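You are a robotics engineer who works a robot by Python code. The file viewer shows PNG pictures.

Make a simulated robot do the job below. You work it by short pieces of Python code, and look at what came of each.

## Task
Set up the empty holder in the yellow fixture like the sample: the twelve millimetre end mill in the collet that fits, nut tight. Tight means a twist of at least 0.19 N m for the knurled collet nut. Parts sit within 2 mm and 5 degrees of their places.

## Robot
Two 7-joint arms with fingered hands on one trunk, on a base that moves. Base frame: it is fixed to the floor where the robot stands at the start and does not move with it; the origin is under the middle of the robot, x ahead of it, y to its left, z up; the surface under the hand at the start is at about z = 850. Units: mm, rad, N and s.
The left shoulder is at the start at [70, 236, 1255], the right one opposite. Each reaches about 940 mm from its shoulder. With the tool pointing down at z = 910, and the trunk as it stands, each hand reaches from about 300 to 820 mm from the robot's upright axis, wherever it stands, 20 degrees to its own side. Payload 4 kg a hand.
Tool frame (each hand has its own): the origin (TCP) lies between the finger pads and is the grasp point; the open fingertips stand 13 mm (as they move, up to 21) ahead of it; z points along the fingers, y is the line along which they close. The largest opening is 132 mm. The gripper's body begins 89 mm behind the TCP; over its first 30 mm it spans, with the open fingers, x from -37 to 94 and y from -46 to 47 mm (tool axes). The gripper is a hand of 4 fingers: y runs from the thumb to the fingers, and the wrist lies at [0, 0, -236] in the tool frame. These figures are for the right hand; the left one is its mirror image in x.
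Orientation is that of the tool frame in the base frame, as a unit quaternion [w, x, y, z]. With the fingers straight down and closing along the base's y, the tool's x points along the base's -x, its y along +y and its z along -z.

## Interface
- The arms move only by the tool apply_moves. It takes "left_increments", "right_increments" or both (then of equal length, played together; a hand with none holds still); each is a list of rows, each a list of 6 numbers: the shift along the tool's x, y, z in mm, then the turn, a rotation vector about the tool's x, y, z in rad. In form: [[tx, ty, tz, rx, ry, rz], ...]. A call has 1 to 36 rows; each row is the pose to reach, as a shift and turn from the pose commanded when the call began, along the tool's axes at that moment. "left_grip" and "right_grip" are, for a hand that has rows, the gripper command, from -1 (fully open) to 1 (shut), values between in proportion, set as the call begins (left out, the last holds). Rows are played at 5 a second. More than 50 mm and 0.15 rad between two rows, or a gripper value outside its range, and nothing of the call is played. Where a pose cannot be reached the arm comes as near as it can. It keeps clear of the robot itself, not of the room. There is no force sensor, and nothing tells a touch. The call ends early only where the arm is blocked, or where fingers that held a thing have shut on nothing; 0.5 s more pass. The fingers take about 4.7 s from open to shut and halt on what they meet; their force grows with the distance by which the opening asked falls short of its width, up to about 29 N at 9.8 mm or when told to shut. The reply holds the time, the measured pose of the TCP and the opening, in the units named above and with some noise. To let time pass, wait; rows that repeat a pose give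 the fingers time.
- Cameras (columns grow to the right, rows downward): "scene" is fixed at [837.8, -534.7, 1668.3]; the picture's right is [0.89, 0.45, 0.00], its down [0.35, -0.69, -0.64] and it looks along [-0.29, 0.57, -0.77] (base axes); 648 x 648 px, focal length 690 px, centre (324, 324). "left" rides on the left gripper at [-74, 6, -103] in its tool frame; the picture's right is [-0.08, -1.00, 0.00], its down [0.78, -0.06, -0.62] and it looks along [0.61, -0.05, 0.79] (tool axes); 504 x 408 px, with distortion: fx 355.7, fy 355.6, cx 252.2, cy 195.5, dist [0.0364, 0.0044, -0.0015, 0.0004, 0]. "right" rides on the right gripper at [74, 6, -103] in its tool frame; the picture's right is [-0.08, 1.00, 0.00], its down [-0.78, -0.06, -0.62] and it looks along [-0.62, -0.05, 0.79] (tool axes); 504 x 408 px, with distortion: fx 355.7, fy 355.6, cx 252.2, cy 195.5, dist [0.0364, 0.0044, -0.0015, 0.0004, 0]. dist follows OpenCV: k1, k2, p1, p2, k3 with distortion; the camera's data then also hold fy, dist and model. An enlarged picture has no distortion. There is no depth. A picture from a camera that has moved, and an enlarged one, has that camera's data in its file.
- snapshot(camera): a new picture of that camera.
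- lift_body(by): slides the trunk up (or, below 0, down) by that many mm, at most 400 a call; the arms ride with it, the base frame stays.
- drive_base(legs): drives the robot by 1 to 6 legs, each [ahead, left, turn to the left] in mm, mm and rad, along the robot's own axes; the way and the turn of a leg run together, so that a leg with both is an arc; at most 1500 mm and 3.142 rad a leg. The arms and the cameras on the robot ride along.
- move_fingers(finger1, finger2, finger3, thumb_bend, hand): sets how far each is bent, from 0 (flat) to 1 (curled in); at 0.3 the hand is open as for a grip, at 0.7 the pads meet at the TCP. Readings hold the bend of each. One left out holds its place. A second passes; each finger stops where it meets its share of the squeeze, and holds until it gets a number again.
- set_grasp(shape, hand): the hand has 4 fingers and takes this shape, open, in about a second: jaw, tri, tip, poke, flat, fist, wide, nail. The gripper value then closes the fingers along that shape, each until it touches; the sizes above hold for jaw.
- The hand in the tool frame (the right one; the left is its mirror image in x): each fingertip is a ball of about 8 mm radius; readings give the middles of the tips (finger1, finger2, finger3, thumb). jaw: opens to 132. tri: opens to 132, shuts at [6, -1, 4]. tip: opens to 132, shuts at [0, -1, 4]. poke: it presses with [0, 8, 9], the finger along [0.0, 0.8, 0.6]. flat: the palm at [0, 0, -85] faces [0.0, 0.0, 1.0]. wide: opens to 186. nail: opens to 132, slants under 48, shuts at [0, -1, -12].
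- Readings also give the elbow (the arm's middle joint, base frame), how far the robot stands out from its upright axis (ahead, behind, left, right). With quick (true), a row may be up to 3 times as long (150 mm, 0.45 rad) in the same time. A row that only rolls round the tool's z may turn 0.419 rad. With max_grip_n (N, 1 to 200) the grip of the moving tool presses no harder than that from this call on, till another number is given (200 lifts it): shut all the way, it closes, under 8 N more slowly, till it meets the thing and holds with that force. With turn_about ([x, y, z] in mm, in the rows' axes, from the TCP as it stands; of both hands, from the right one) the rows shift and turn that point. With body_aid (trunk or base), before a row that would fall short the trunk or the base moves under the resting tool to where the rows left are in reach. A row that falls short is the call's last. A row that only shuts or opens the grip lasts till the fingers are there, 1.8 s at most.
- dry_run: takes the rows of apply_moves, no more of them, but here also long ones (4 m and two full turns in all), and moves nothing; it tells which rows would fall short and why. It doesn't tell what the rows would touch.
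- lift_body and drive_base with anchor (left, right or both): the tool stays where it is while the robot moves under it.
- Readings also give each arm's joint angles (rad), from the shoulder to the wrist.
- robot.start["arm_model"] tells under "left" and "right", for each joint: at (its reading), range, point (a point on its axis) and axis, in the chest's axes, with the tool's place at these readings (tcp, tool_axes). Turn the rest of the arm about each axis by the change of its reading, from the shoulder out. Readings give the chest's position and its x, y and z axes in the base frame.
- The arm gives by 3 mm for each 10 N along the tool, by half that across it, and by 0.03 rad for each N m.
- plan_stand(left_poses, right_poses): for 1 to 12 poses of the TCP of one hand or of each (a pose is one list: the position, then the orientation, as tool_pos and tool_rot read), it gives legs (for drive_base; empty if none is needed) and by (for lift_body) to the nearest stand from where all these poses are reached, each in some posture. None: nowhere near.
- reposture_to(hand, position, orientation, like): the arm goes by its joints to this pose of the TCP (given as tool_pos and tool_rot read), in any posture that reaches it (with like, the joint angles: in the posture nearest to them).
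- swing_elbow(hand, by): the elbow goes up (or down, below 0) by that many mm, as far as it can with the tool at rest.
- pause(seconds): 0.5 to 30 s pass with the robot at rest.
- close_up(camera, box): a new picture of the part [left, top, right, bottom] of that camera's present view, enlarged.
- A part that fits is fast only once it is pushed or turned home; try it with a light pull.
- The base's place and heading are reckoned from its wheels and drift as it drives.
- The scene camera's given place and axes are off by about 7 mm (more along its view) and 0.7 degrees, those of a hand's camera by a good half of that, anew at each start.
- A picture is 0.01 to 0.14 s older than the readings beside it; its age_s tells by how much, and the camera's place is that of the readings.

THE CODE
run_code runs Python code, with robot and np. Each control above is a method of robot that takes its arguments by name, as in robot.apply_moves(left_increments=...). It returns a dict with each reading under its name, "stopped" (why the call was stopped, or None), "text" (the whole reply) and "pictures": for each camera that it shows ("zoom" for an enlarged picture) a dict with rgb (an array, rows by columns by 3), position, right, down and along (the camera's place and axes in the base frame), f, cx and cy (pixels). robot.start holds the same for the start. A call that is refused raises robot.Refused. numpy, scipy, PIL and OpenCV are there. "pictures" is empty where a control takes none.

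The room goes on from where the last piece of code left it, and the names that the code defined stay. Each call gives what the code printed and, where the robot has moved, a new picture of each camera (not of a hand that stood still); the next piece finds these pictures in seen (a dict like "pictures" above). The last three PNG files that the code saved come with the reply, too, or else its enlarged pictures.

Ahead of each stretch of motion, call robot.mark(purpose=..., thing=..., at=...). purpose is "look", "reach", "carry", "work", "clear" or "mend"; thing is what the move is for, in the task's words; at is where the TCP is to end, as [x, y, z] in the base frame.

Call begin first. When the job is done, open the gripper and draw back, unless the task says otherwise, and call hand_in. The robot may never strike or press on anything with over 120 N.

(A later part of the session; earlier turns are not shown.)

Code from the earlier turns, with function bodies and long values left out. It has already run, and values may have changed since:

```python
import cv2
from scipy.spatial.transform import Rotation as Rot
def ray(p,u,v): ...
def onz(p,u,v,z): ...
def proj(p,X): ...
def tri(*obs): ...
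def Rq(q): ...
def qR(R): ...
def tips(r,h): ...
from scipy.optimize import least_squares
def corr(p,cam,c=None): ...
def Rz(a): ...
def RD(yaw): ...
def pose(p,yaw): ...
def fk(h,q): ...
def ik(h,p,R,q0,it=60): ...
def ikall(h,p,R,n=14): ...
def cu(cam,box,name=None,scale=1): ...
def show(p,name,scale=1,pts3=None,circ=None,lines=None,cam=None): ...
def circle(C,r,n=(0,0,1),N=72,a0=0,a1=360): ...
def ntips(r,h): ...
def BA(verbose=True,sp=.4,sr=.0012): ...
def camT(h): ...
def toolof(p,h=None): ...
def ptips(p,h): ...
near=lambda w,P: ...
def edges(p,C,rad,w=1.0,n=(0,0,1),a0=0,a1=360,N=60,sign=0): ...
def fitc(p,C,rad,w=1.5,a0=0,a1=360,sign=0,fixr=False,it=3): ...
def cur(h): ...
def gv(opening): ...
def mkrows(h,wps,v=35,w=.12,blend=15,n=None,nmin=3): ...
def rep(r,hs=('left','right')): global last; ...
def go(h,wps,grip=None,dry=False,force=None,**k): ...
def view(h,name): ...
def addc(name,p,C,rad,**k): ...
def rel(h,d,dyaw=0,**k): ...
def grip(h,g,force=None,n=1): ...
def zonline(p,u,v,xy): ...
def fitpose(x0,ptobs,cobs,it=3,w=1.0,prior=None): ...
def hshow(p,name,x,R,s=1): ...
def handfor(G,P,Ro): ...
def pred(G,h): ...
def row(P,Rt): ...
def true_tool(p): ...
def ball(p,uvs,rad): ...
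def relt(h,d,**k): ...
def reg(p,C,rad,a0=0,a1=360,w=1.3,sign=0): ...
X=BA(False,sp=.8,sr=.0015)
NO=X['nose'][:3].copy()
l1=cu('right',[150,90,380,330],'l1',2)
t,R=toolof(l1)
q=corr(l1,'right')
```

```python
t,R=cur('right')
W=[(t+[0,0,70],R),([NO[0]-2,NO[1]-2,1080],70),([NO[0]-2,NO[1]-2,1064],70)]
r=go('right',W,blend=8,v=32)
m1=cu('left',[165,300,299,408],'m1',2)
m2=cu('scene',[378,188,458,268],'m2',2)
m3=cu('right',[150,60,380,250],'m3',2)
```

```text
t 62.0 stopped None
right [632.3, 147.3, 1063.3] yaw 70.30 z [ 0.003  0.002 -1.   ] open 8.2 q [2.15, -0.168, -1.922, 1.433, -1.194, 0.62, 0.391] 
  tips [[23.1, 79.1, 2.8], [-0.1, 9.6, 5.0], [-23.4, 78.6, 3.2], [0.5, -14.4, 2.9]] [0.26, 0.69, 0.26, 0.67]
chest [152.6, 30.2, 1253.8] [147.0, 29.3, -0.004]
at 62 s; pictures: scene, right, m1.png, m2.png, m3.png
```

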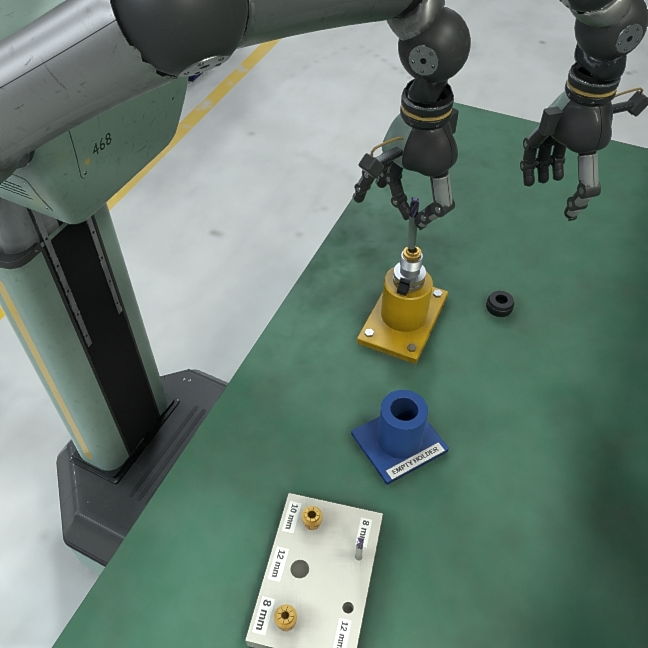

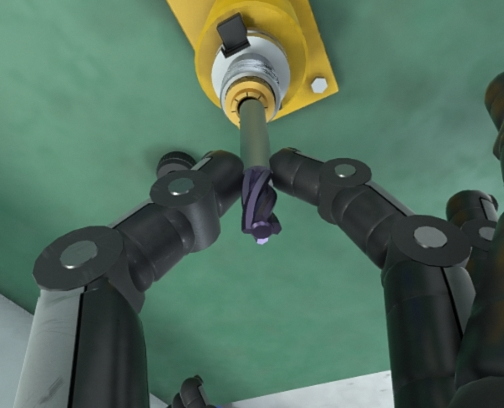

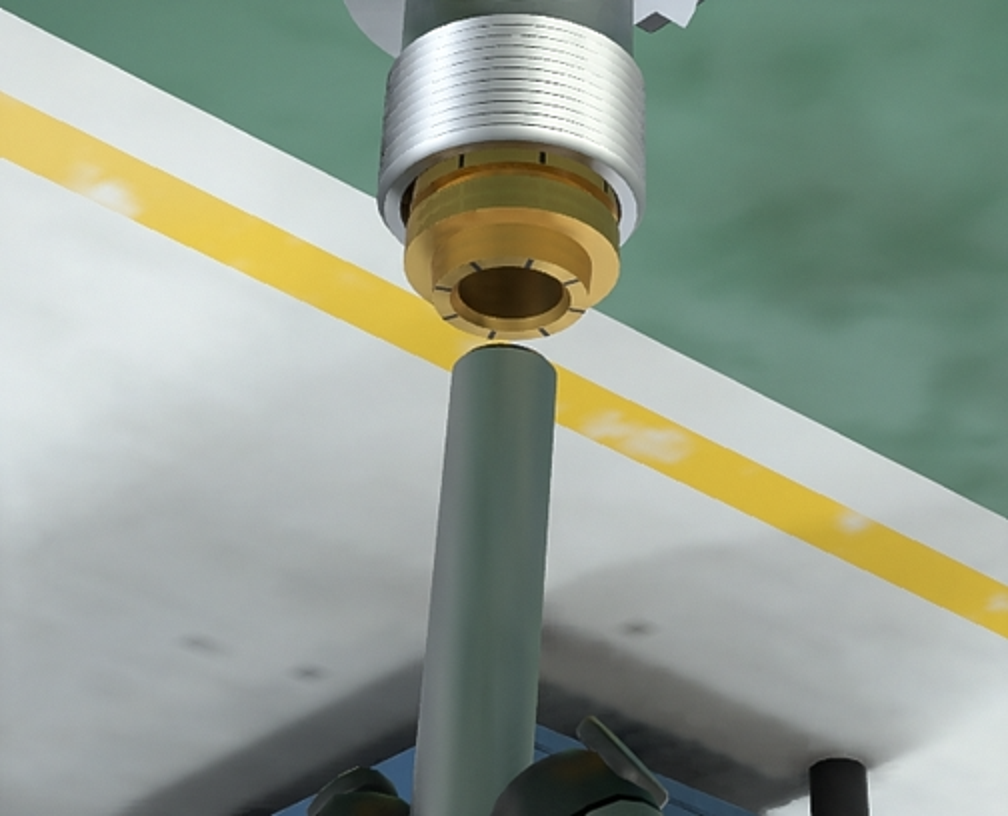

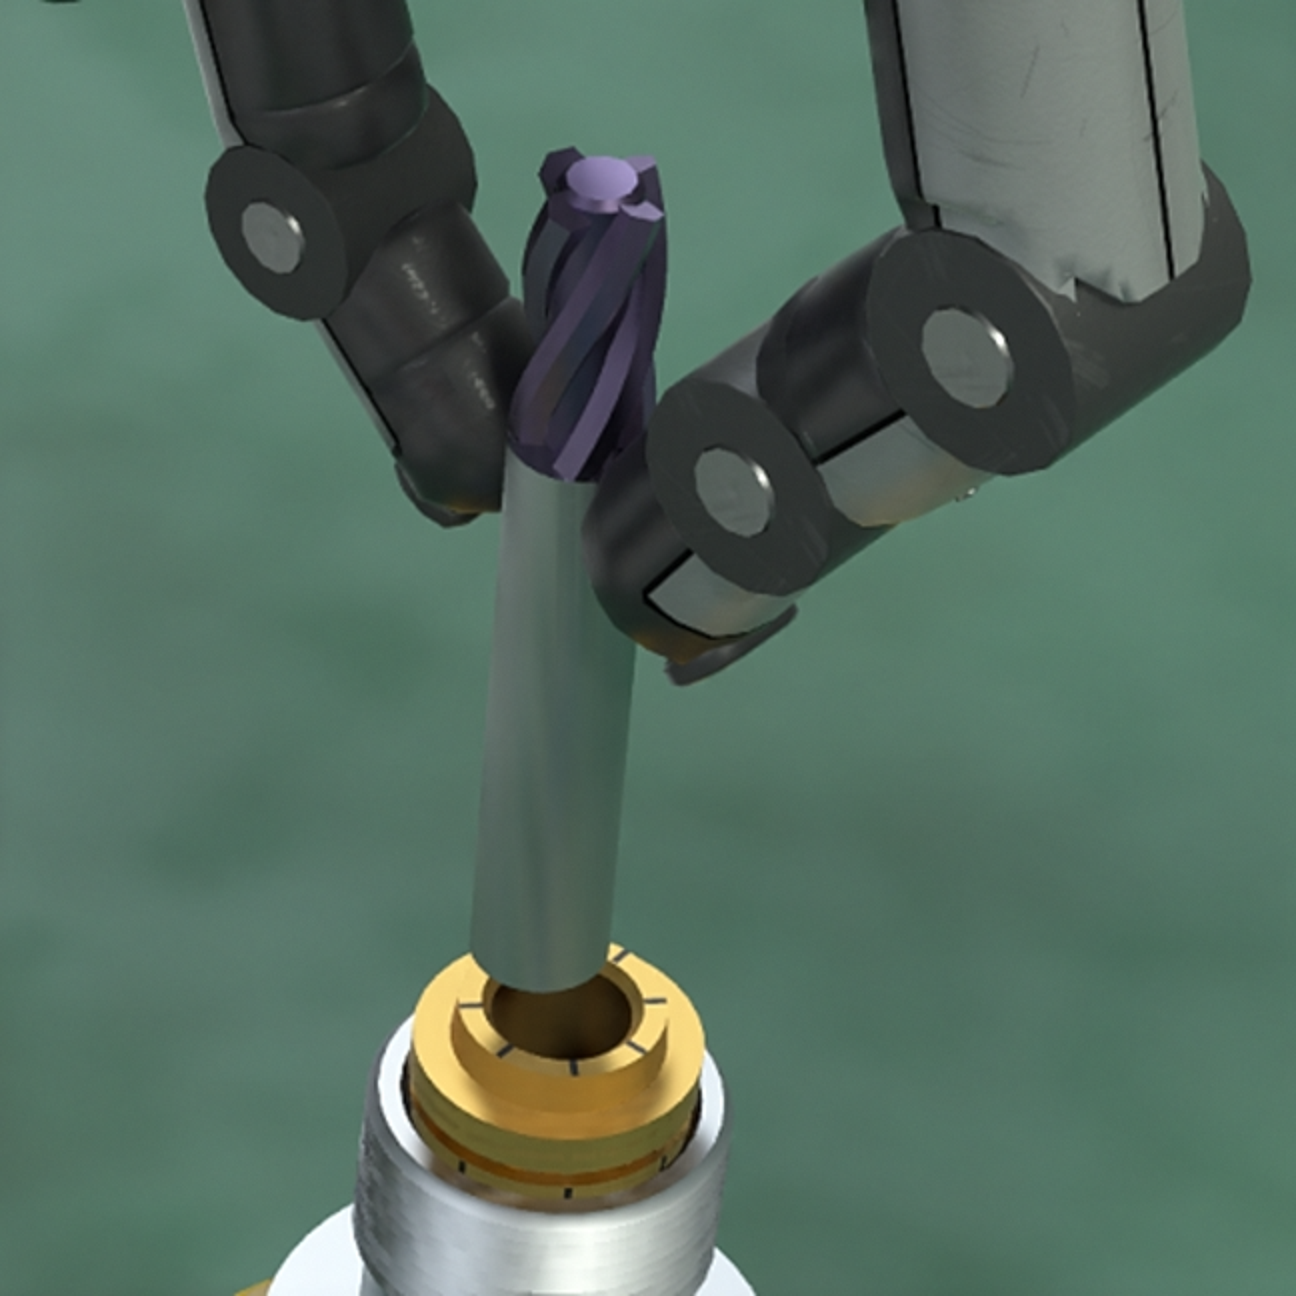

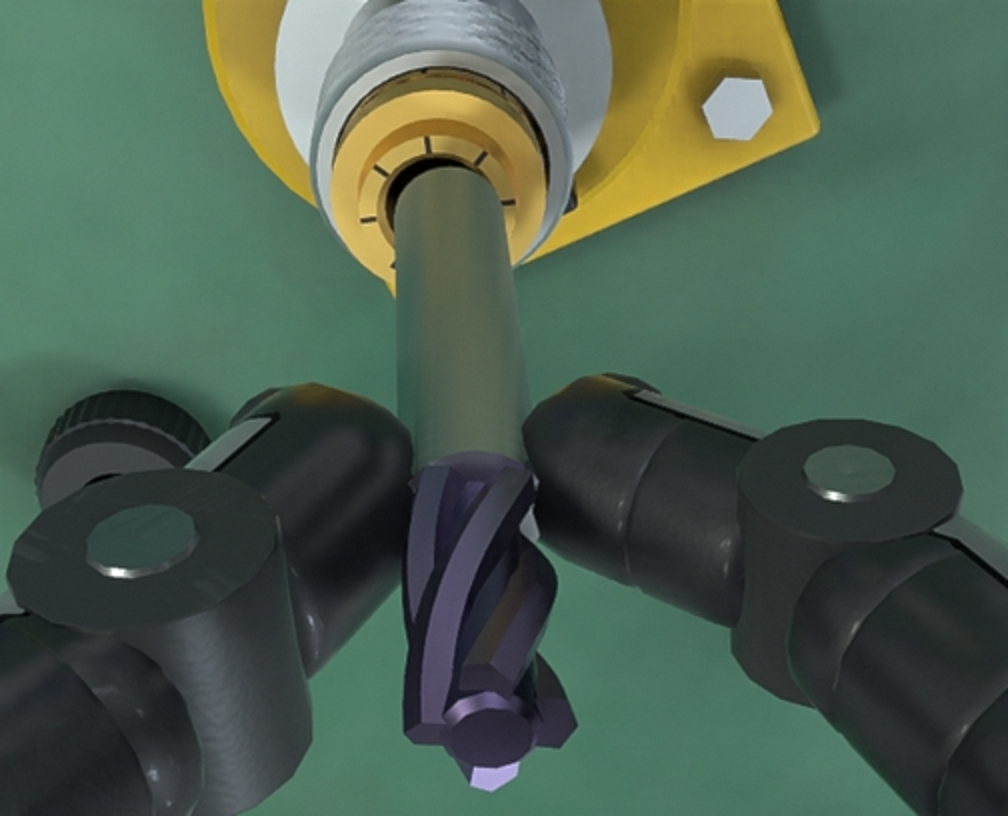

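```python
from scipy.ndimage import map_coordinates,gaussian_filter
CT=np.array([636.6,149.8,1000.5])
def regpt(p,P,u,v):
    o,d=ray(corr(p,p['cam']),u,v);e=(P-o)-((P-o)@d)*d;p['position']=p['position']+e;print('shift',p['cam'],e.round(2))
regpt(m1,CT,510.5/2,297/2);regpt(m2,CT,563/2,1003/2);regpt(m3,CT,438/2,210.5/2)
def rowedge(p,u,v,w=4):
    im=gaussian_filter(p['rgb'].astype(float),(1.5,.6,0));us=np.arange(u-w,u+w,.1)
    pr=np.stack([map_coordinates(im[...,k],[np.full(len(us),v-.5),us-.5],order=3) for k in range(3)],1)
    return us[np.linalg.norm(np.gradient(pr,axis=0),axis=1).argmax()]
def fitmill(segs,ends,tipobs,x0):
    rays=[]
    for p,A,B in segs:
        for s in np.linspace(0,1,6):
            u,v=(np.array(A)*(1-s)+np.array(B)*s)/2;rays.append(ray(corr(p,p['cam']),rowedge(p,u,v),v))
    def f(x):
        n=np.array([x[3],x[4],1]);n/=np.linalg.norm(n);r=[]
        for o,d in rays:
            c=np.cross(d,n);c/=np.linalg.norm(c);r.append(abs((x[:3]-o)@c)-x[5])
        for p,u,v in ends:
            o,d=ray(corr(p,p['cam']),u/2,v/2);P=o+d*((x[:3]-o)@n)/(d@n);r.append(np.linalg.norm(P-x[:3])-x[5])
        for p,u,v in tipobs:
            o,d=ray(corr(p,p['cam']),u/2,v/2);r+=list(np.cross(x[:3]+n*x[6]-o,d))
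        return r
    s=least_squares(f,x0);print(s.x,np.round(s.fun,2));return s.x
xm=fitmill([(m1,(451,400),(421,720)),(m1,(556,440),(541,640)),(m2,(501,530),(472,920)),(m2,(634,680),(612,920)),(m3,(396,310),(398,400)),(m3,(516,290),(526,400))],
 [(m1,503,347),(m2,540,993),(m3,448,167)],[(m2,603,178),(m3,489,738)],[633,149,1009,0,0,6,82])
print(xm[:3]-CT)
```

```text
shift left [-0.16  0.32 -0.17]
shift scene [ 0.02 -0.06 -0.06]
shift right [0.65 1.53 0.77]
[ 634.306  147.968 1008.119   -0.038    0.016    6.012   81.994] [ 0.    0.01  0.01  0.06  0.02  0.08 -0.05 -0.11 -0.07 -0.05 -0.01 -0.03  0.1   0.03  0.02 -0.1  -0.17 -0.08  0.05  0.01 -0.03 -0.01 -0.02  0.03  0.01  0.02
  0.02  0.01  0.02  0.01  0.1   0.06 -0.09  0.04 -0.03  0.07 -0.2   0.36 -0.08 -0.08 -0.    0.03  0.06 -0.11 -0.08]
[-2.294 -1.832  7.619]
at 62 s; pictures: none, as the robot has not moved
```

```python
def millG(xm):
    t,R=cur('right');n=np.array([xm[3],xm[4],1]);n/=np.linalg.norm(n)
    return (R.T@(xm[:3]-t),R.T@Rot.from_rotvec(np.cross([0,0,1.],n)).as_matrix())
G=millG(xm)
r=go('right',[handfor(G,CT+[0,0,2.8],np.eye(3))],v=5,w=.02)
def millmeas(xp,tag):
    ps=[cu('left',[165,300,299,408]),cu('scene',[378,195,458,275]),cu('right',[150,60,380,250])]
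    return ps
m1,m2,m3=millmeas(None,'m')
for p,nm in((m1,'m1'),(m2,'m2'),(m3,'m3')): show(p,nm,2,[CT])
```

```text
t 63.3 stopped None
right [636.6, 148.8, 1059.1] yaw 70.21 z [-0.035  0.015 -0.999] open 8.2 q [2.129, -0.175, -1.941, 1.382, -1.189, 0.656, 0.353] 
  tips [[23.1, 79.1, 2.8], [-0.1, 9.6, 5.0], [-23.4, 78.6, 3.2], [0.5, -14.4, 2.9]] [0.26, 0.69, 0.26, 0.67]
chest [152.6, 30.2, 1253.8] [147.0, 29.3, -0.004]
at 63 s; pictures: scene, right, m1.png, m2.png, m3.png
```

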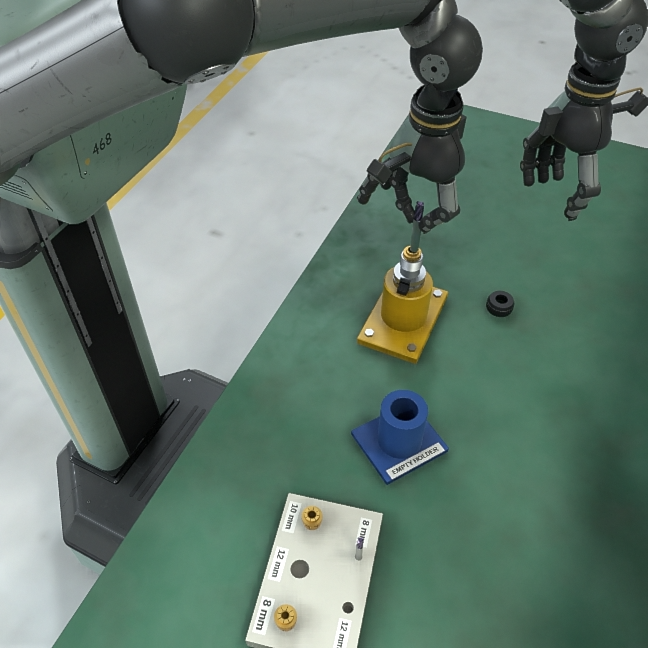

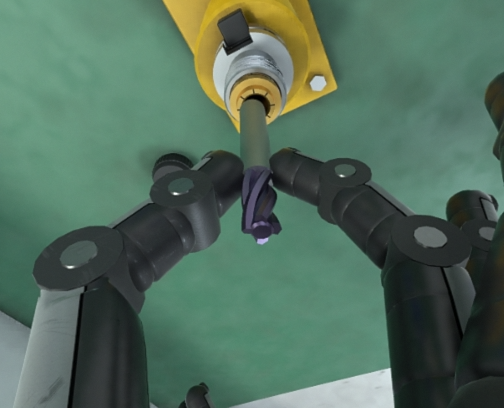

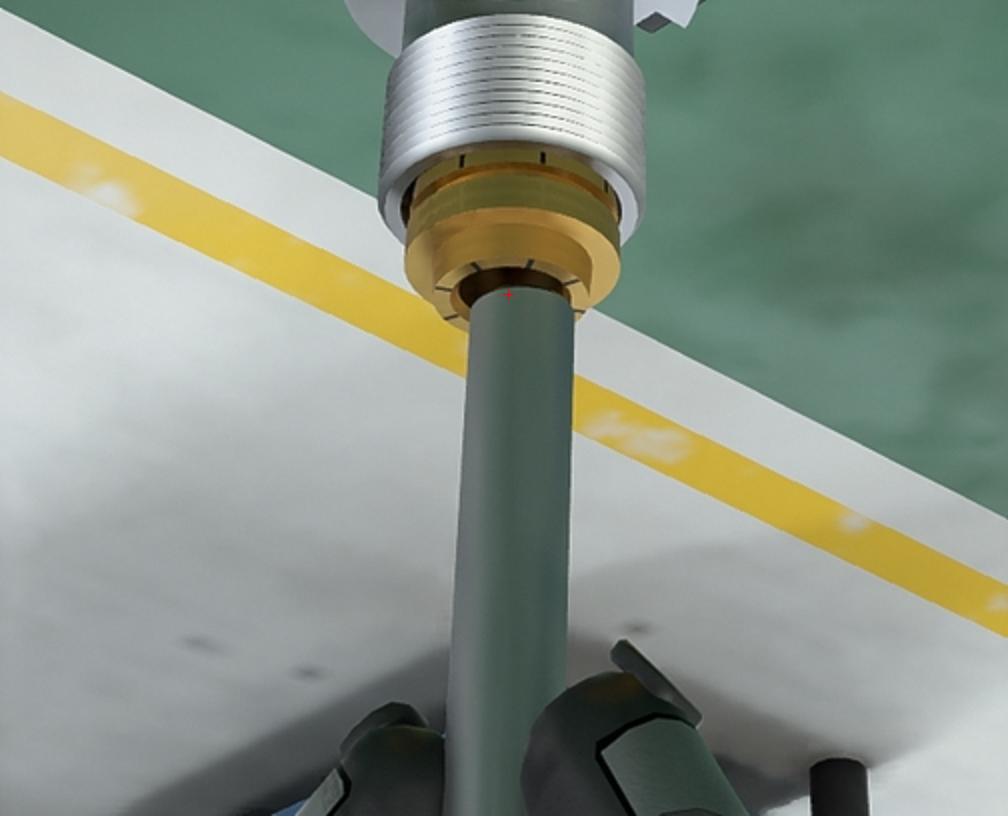

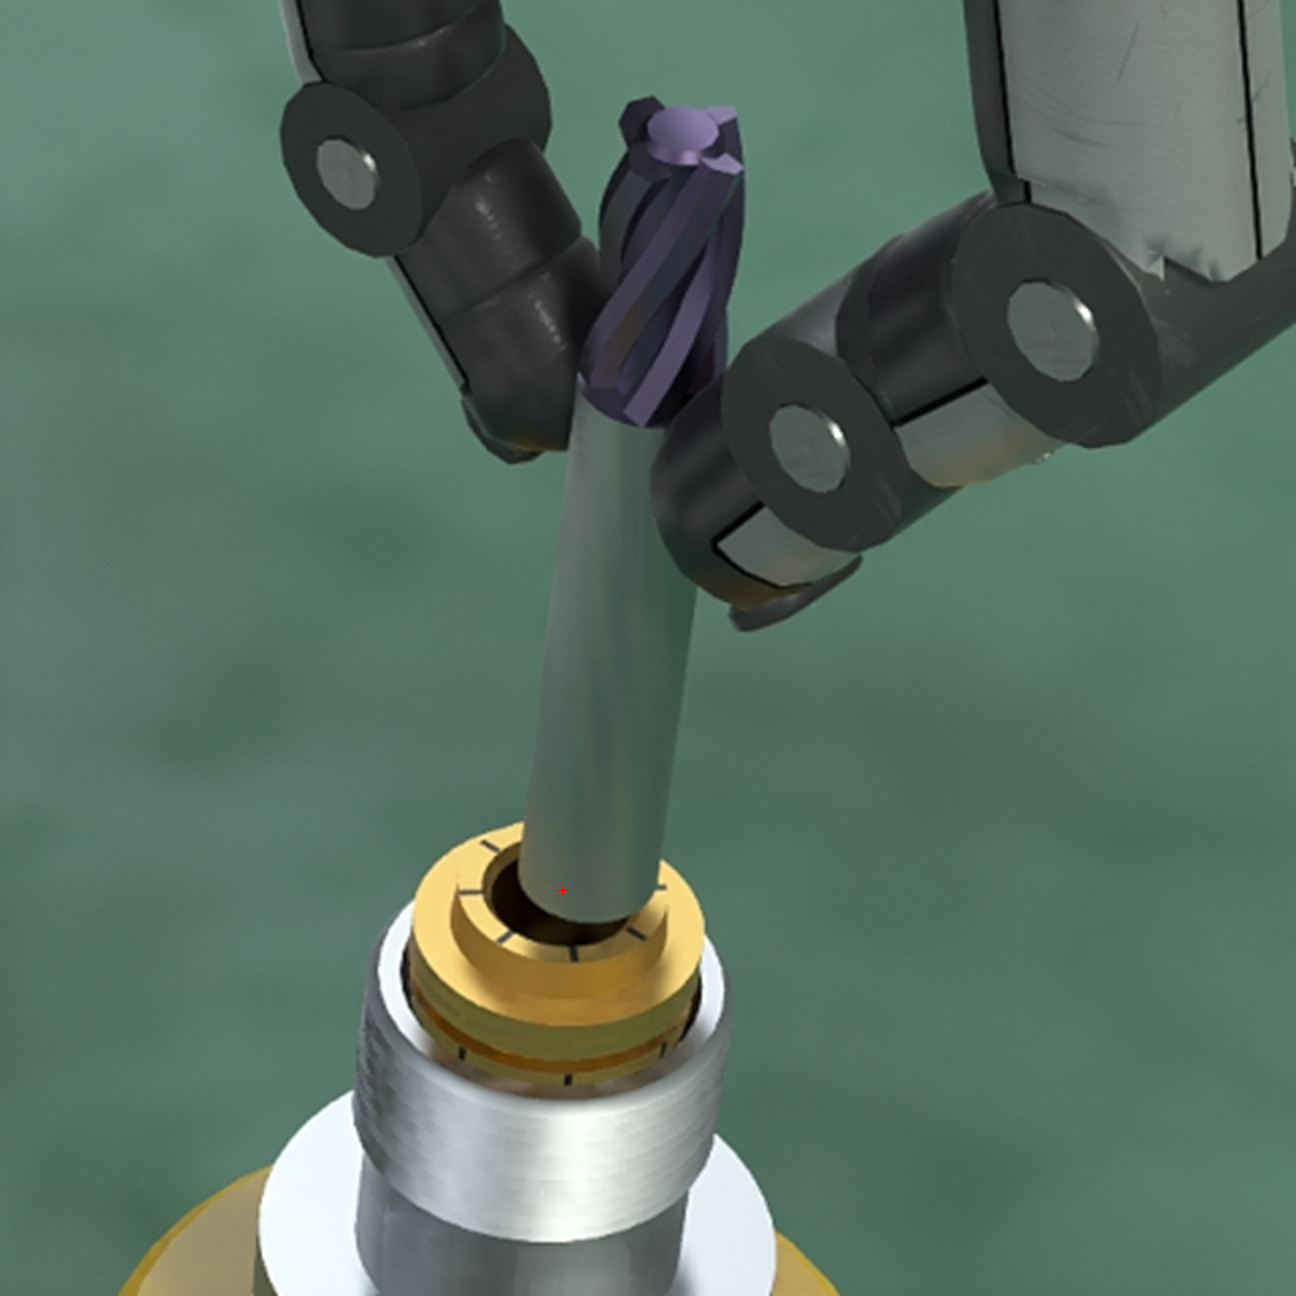

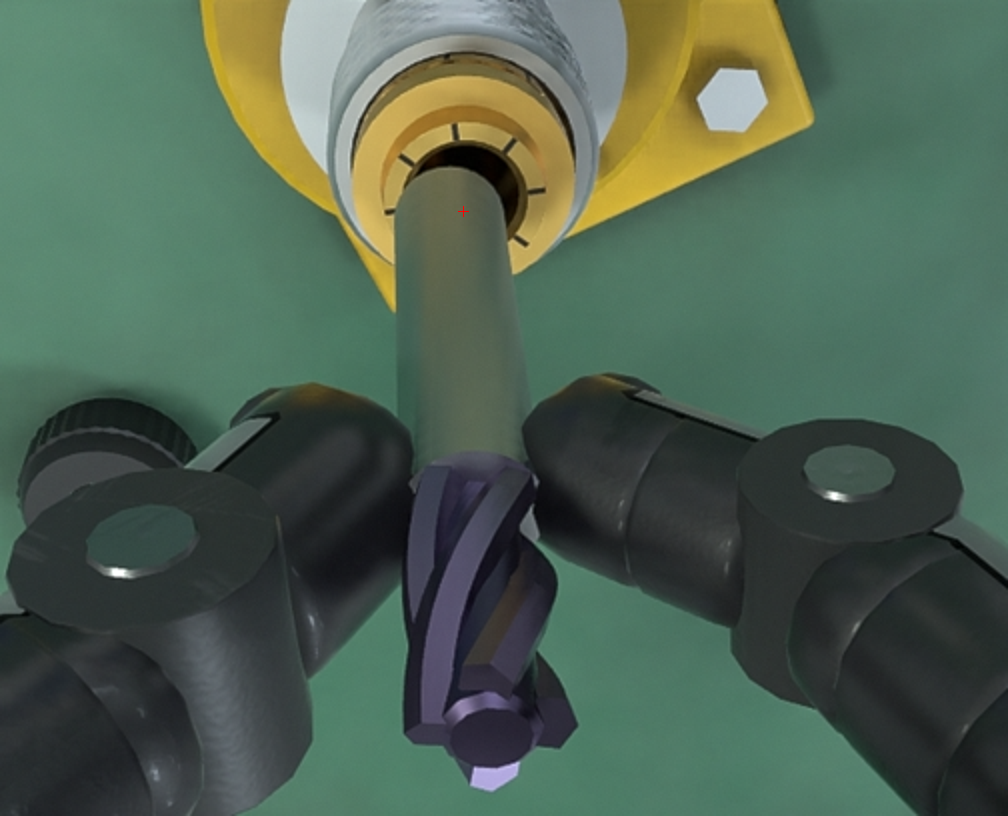

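```python
regpt(m1,CT,510.5/2,297/2);regpt(m2,CT,563/2,889.6/2);regpt(m3,CT,465/2,201/2)
xm2=fitmill([(m1,(468,350),(448,680)),(m1,(573,350),(567,650)),(m2,(568,470),(524,800)),(m2,(692,620),(665,830)),(m3,(396,330),(398,400)),(m3,(516,300),(526,400))],
 [(m1,521,287),(m2,589,922),(m3,448,167)],[(m2,683,129),(m3,489,738)],[638,150,1003,0,0,6,82])
print(xm2[:3]-CT)
```

```text
shift left [-0.07  0.26 -0.22]
shift scene [ 0.02 -0.06 -0.06]
shift right [0.64 0.91 0.48]
[ 638.594  149.64  1003.478   -0.003    0.005    6.039   82.246] [-0.07 -0.06 -0.08 -0.05 -0.08 -0.04 -0.06 -0.08 -0.04 -0.02 -0.01 -0.01  0.03 -0.04  0.01 -0.06 -0.18 -0.09  0.05  0.03  0.03 -0.04 -0.02  0.01  0.02  0.03
  0.03  0.03 -0.    0.02  0.15  0.16  0.24  0.08  0.    0.08 -0.07  0.14 -0.05 -0.33 -0.02  0.1   0.32 -0.16 -0.04]
[ 1.994 -0.16   2.978]
at 63 s; pictures: none, as the robot has not moved
```

```python
r=rel('right',[-1.9,0.15,-1.2],v=3)
def automill(xp,name='m'):
    p1=cu('left',[165,300,299,408]);p2=cu('scene',[378,195,458,275])
    # register the left view on the threaded nose against the earlier picture
    g=lambda p:p['rgb'][0:125,160:350].astype(np.float32).mean(2)
    Wm=np.eye(2,3,dtype=np.float32);_,Wm=cv2.findTransformECC(g(m1),g(p1),Wm,cv2.MOTION_TRANSLATION,(3,100,1e-6))
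    regpt(p1,CT,510.5/2+Wm[0,2],297/2+Wm[1,2]);regpt(p2,CT,563/2,889.6/2)
    segs=[]
    for p,zs in((p1,((6,35),(6,35))),(p2,((12,38),(10,24)))):
        q=corr(p,p['cam']);s=np.cross(xp-q['position'],[0,0,1.]);s/=np.linalg.norm(s);s*=np.sign(s@q['right'])
        for sg,zz in zip((-1,1),zs): segs.append((p,*[proj(q,xp+sg*6*s+[0,0,z])[0]*2 for z in zz]))
    rays=[]
    for p,A,B in segs:
        for s in np.linspace(0,1,8):
            u,v=(np.array(A)*(1-s)+np.array(B)*s)/2;rays.append(ray(corr(p,p['cam']),rowedge(p,u,v,9),v))
    def f(x):
        n=np.array([x[2],x[3],1]);P=np.array([x[0],x[1],xp[2]])
        return [abs((P-o)@np.cross(d,n))/np.linalg.norm(np.cross(d,n))-6 for o,d in rays]
    s=least_squares(f,[xp[0],xp[1],0,0],loss='cauchy',f_scale=.1);print('off',s.x[:2]-CT[:2],'tilt',s.x[2:],np.abs(s.fun).max())
    show(p1,name+'1',2,[CT]);show(p2,name+'2',1,[CT]);return s.x
o=automill(CT+[0.3,0,1.8])
```

```text
t 64.0 stopped None
right [635.7, 149.4, 1059.9] yaw 70.21 z [-0.035  0.015 -0.999] open 8.2 q [2.129, -0.169, -1.937, 1.393, -1.189, 0.653, 0.358] 
  tips [[23.1, 79.1, 2.8], [-0.1, 9.6, 5.0], [-23.4, 78.6, 3.2], [0.5, -14.4, 2.9]] [0.26, 0.69, 0.26, 0.67]
chest [152.6, 30.3, 1253.9] [147.0, 29.3, -0.004]
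shift left [-0.1   0.26 -0.18]
shift scene [ 0.02 -0.06 -0.06]
off [ 0.344 -0.42 ] tilt [-0.005 -0.004] 0.15214345880008828
at 64 s; pictures: scene, m1.png, m2.png
```

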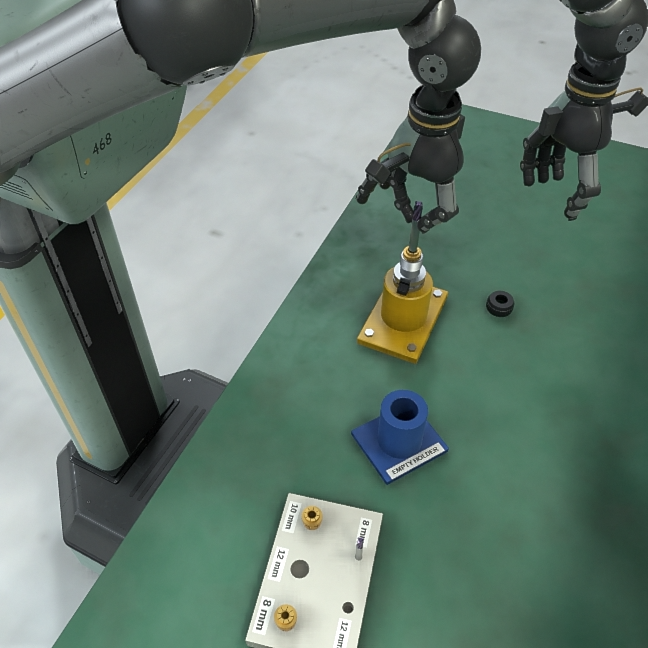

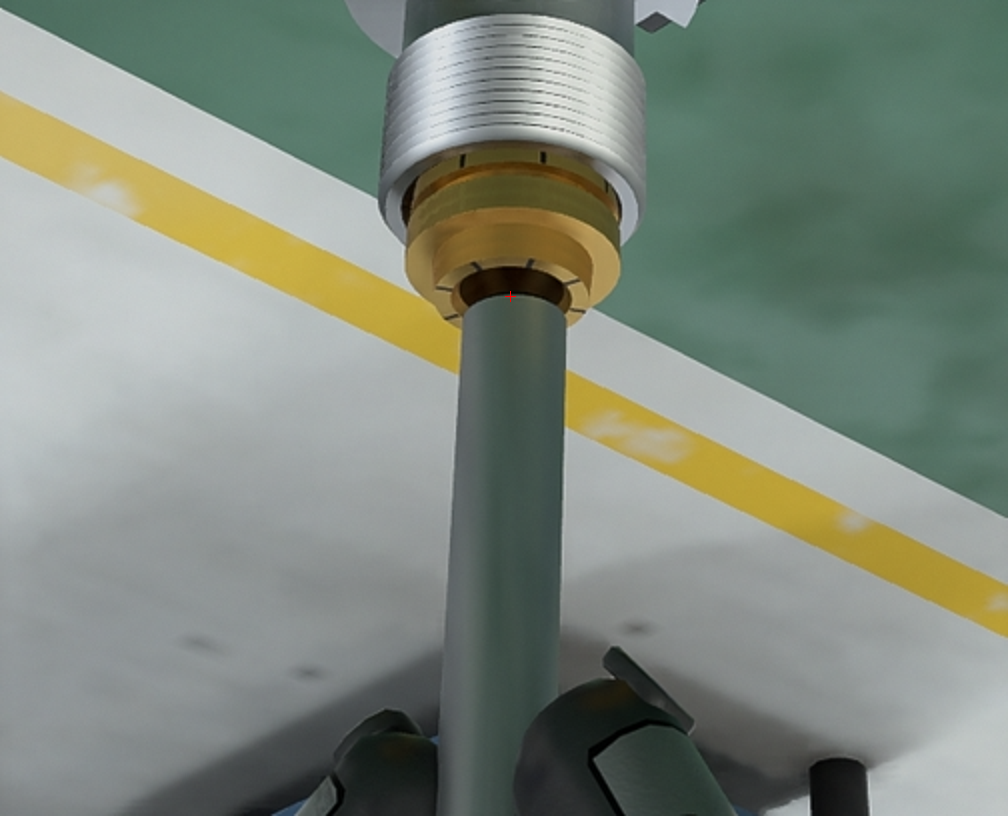

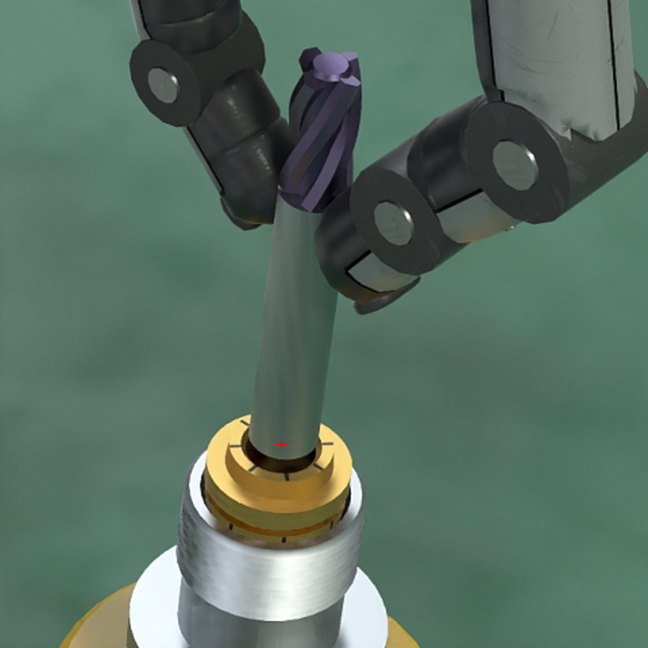

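```python
r=rel('right',[-0.2,0.3,-10],v=3)
o=automill(CT+[0,0,-3])
m3=cu('right',[150,60,380,250],'m3',2)
```

```text
t 65.4 stopped None
right [635.6, 147.7, 1048.4] yaw 70.21 z [-0.032  0.014 -0.999] open 8.2 q [2.108, -0.166, -1.939, 1.405, -1.178, 0.627, 0.368] 
  tips [[23.1, 79.1, 2.8], [-0.1, 9.6, 5.0], [-23.4, 78.6, 3.2], [0.5, -14.4, 2.9]] [0.26, 0.69, 0.26, 0.67]
chest [152.7, 30.3, 1253.8] [147.0, 29.3, -0.004]
shift left [-0.12  0.3  -0.21]
shift scene [ 0.02 -0.06 -0.06]
off [-0.142 -0.135] tilt [-0.016 -0.017] 1.5471524566526398
at 65 s; pictures: scene, right, m1.png, m2.png, m3.png
```

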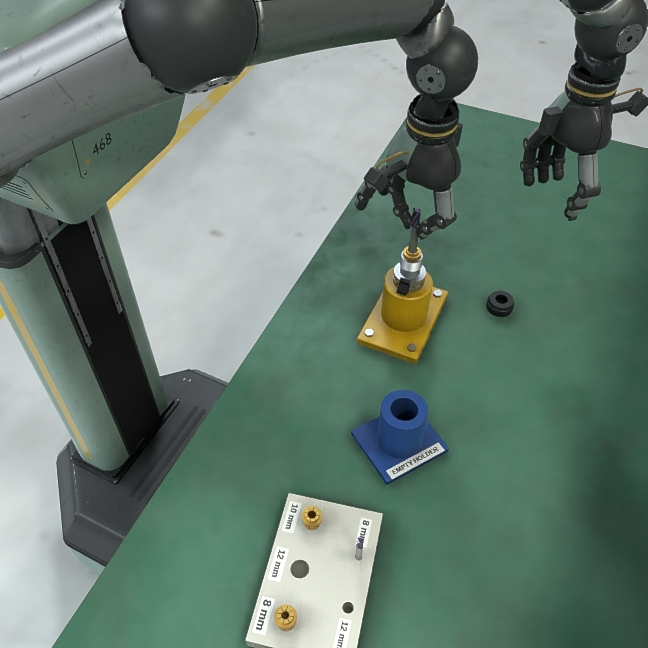

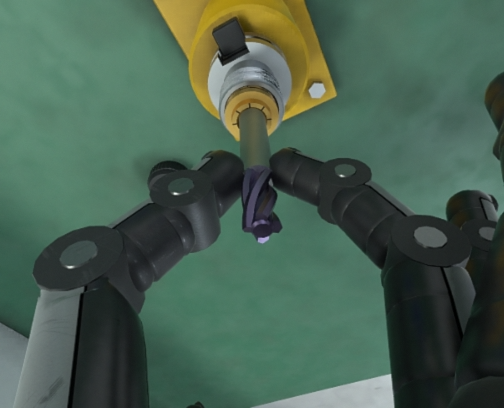

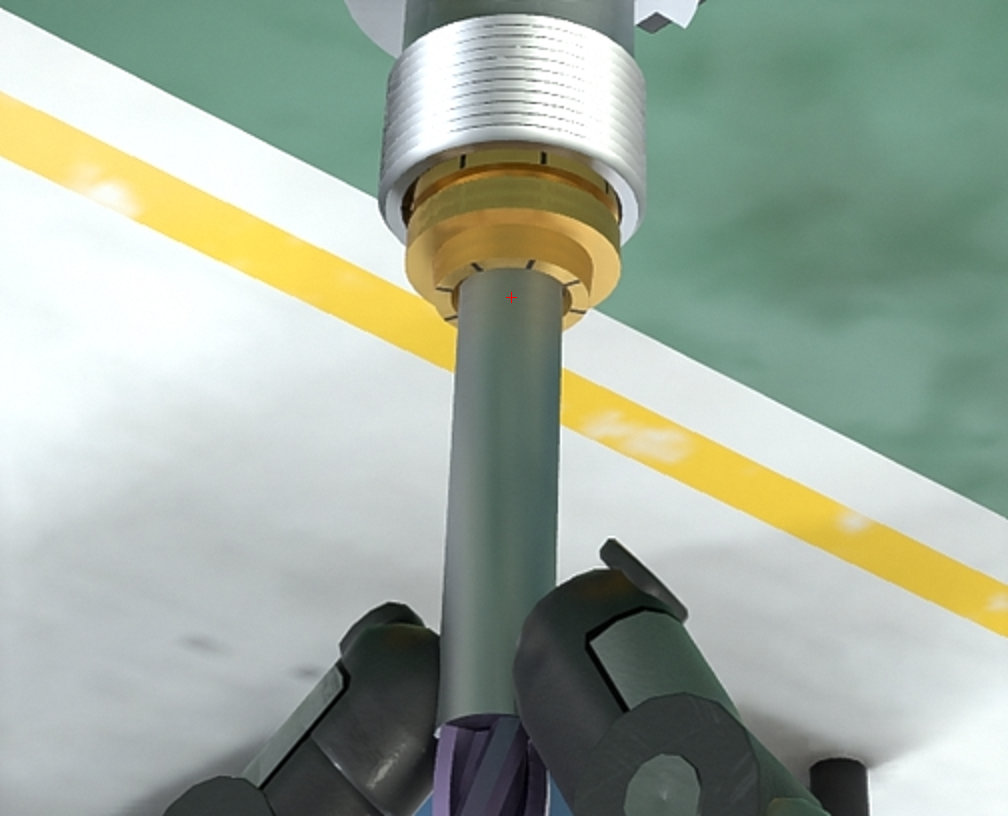

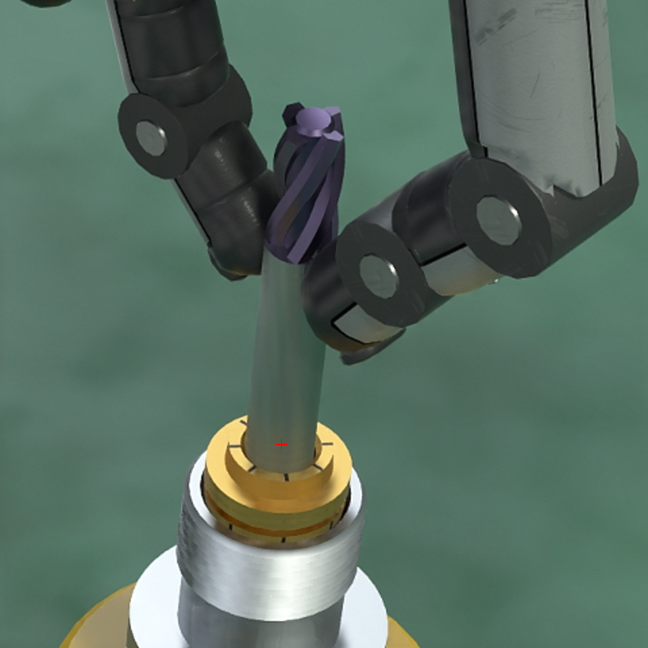

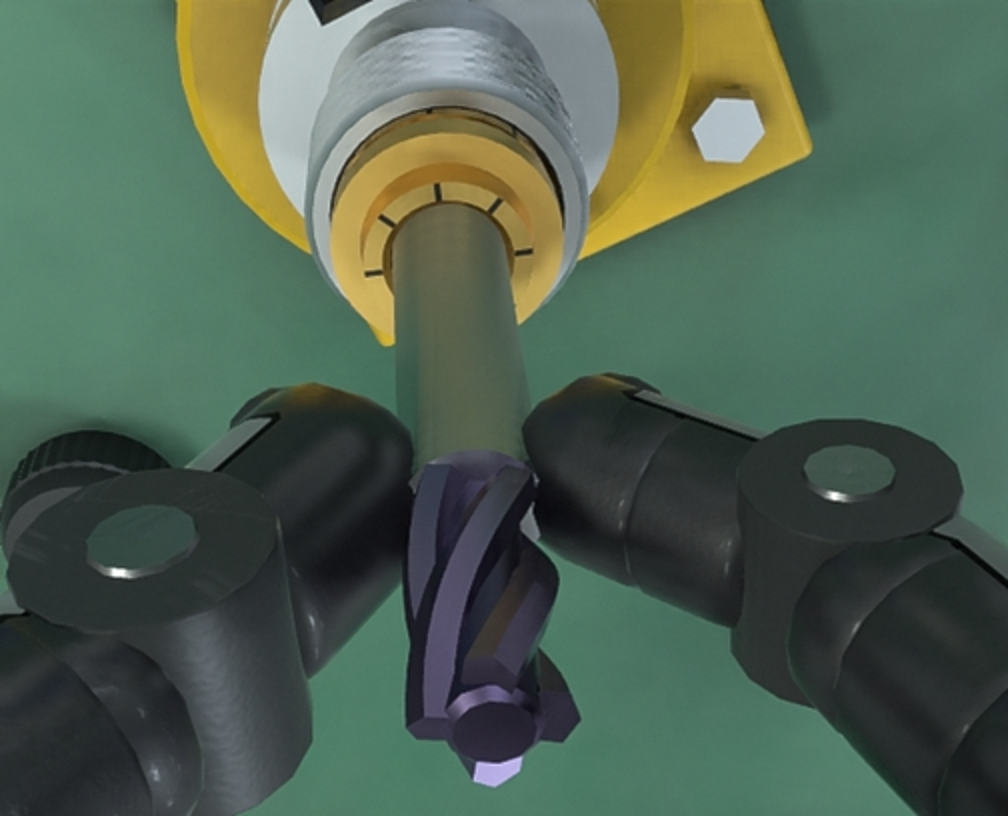

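```python
zt=zonline(m2,313,121,CT+[-1.3,-1.3,0]);print(zt)
dz=zt[0]-1037.3
t,R=cur('right')
r=go('right',[(t+[0.7,0.8,-5],R),(t+[0.7,0.8,-dz],R)],v=6,blend=1)
n1=cu('left',[165,300,299,408],'n1',2);n2=cu('scene',[378,205,458,285],'n2',1)
```

```text
(np.float64(1073.5357852868615), np.float64(0.10938569411959384))
t 67.5 stopped None
right [635.6, 151.7, 1012.9] yaw 70.21 z [-0.032  0.014 -0.999] open 8.2 q [2.044, -0.178, -1.965, 1.405, -1.148, 0.565, 0.38] 
  tips [[23.1, 79.1, 2.8], [-0.1, 9.6, 5.0], [-23.4, 78.6, 3.2], [0.5, -14.4, 2.9]] [0.26, 0.69, 0.26, 0.67]
chest [152.6, 30.3, 1253.9] [147.0, 29.3, -0.004]
at 67 s; pictures: scene, right, n1.png, n2.png
```

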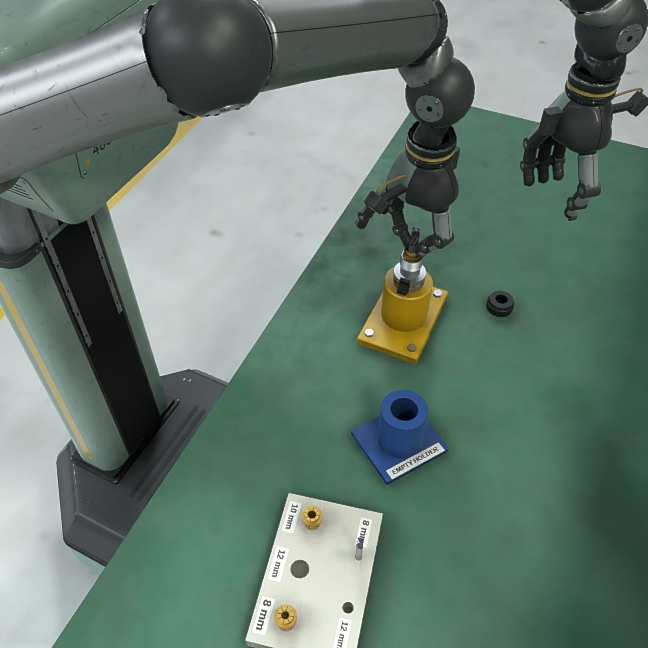

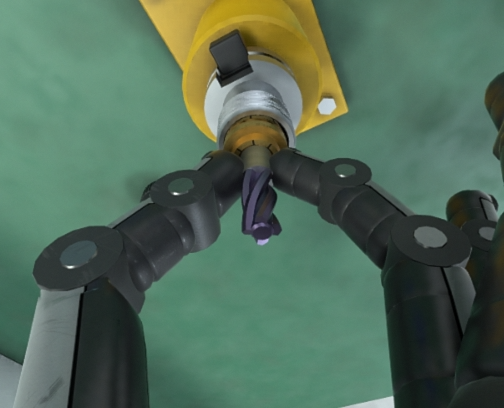

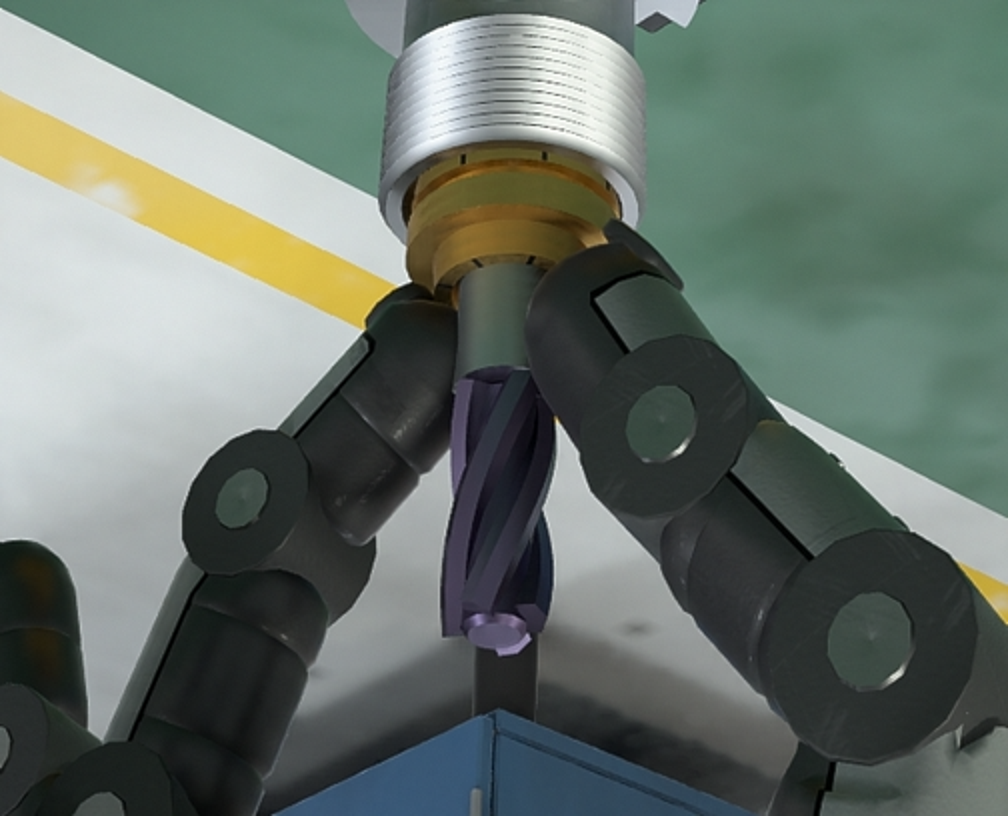

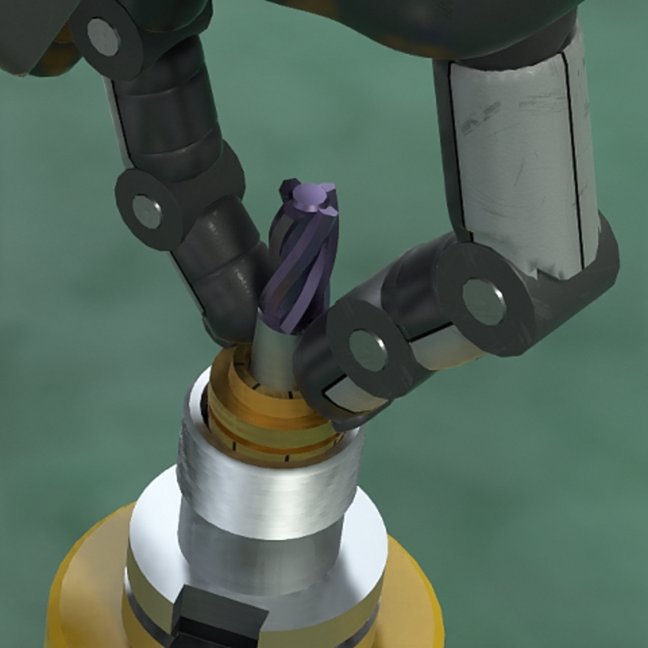

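```python
print('before',zonline(n2,310,194,CT))
robot.mark(purpose="clear",thing="the twelve millimetre end mill",at=[620,-130,1075])
r=grip('right',gv(36))
n1=cu('left',[165,300,299,408],'n1',2);n2=cu('scene',[378,205,458,285],'n2',1)
```

```text
before (np.float64(1039.8843397224373), np.float64(1.0520470356015472))
t 69.2 stopped None
right [636.0, 151.2, 1012.6] yaw 70.21 z [-0.036  0.016 -0.999] open 37.4 q [2.042, -0.176, -1.965, 1.408, -1.148, 0.564, 0.382] 
  tips [[22.8, 100.2, -9.4], [0.6, 25.9, 4.4], [-22.8, 100.2, -10.2], [0.4, -27.7, 2.5]] [0.03, 0.59, 0.03, 0.59]
chest [152.6, 30.3, 1253.9] [147.0, 29.3, -0.004]
at 69 s; pictures: scene, right, n1.png, n2.png
```

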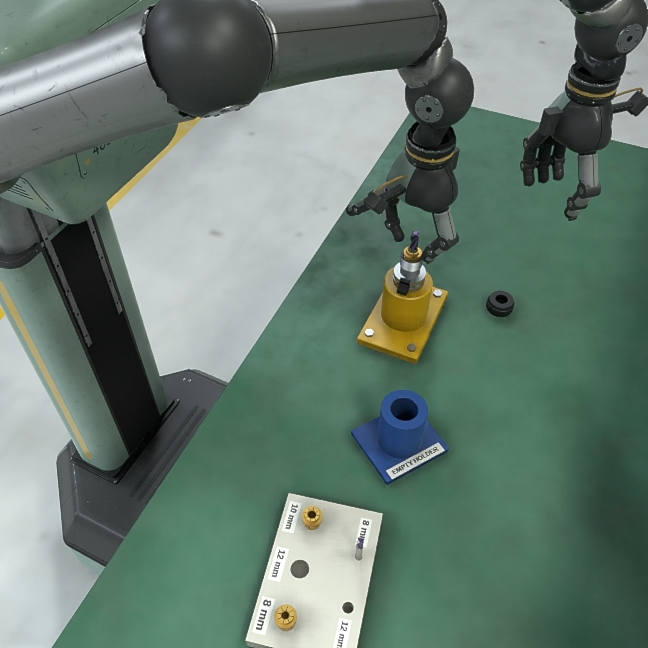

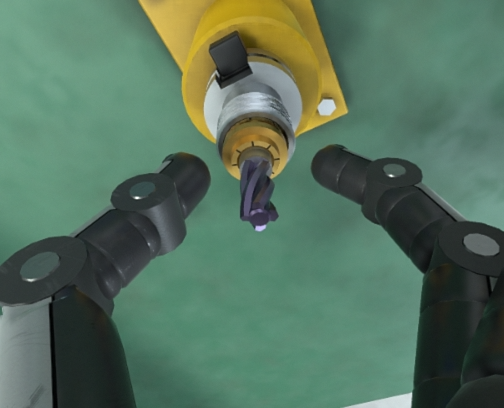

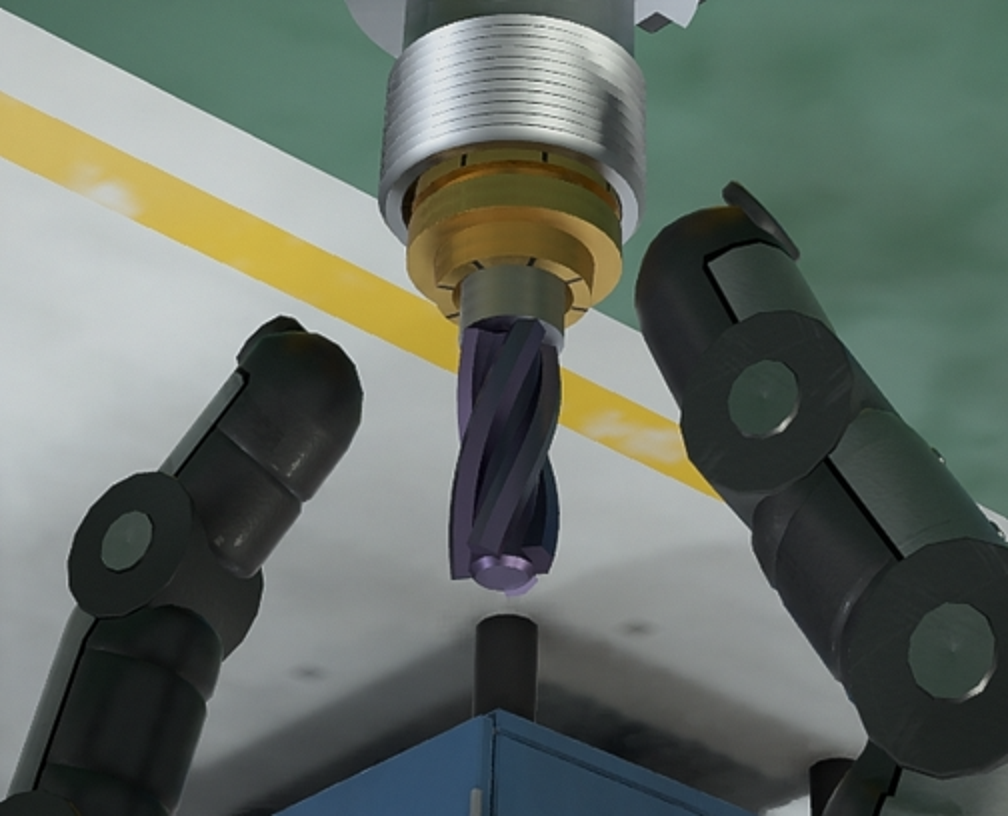

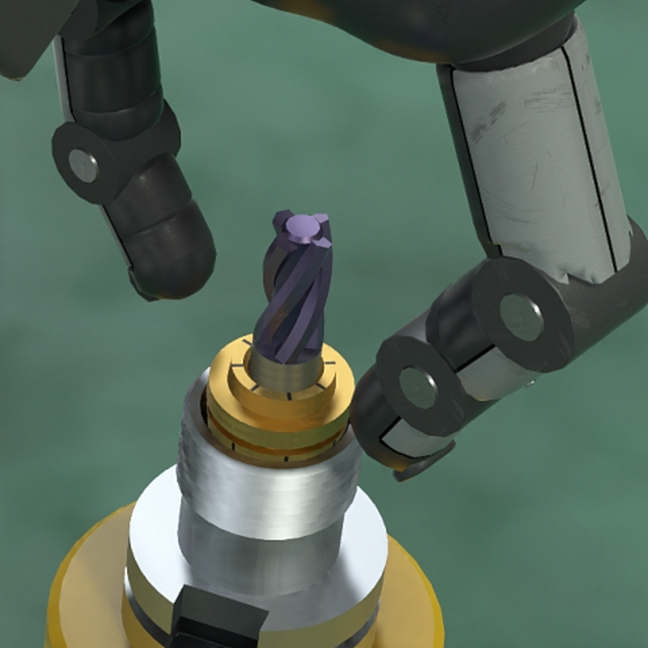

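```python
regpt(n1,CT,511/2,297/2)
tp=tri((corr(n1,'left'),502/2,577/2),(corr(n2,'scene'),302.5,226));print(tp,tp[0]-NO)
NU=X['nut'][:3].copy()
t,R=cur('right')
WR=[(t+[0,0,55],R),([524,-62,1070],62)]
WL=[([NU[0],NU[1],950],135),([NU[0],NU[1],898],140)]
rr=mkrows('right',WR,blend=6,n=18);rl=mkrows('left',WL,n=18)
print(np.abs(np.diff(np.array(rl),axis=0)).max(0))
print(robot.dry_run(right_increments=rr,left_increments=rl)['text'])
```

```text
shift left [-0.09  0.26 -0.19]
(array([ 637.1,  149.9, 1032.6]), [0.0, 0.0]) [ 0.564 -0.2   42.98 ]
[ 3.507  0.921 21.75   0.     0.     0.113]
every row is in reach
left fingertips at the last pose, as now bent (base frame): [[719.0, 226.0, 894.0], [736.0, 211.0, 893.0], [755.0, 197.0, 894.0], [788.0, 272.0, 895.0]]
right fingertips at the last pose, as now bent (base frame): [[424.0, -33.0, 1080.0], [501.0, -48.0, 1065.0], [446.0, 7.0, 1080.0], [548.0, -74.0, 1067.0]]
at 69 s; pictures: scene
```

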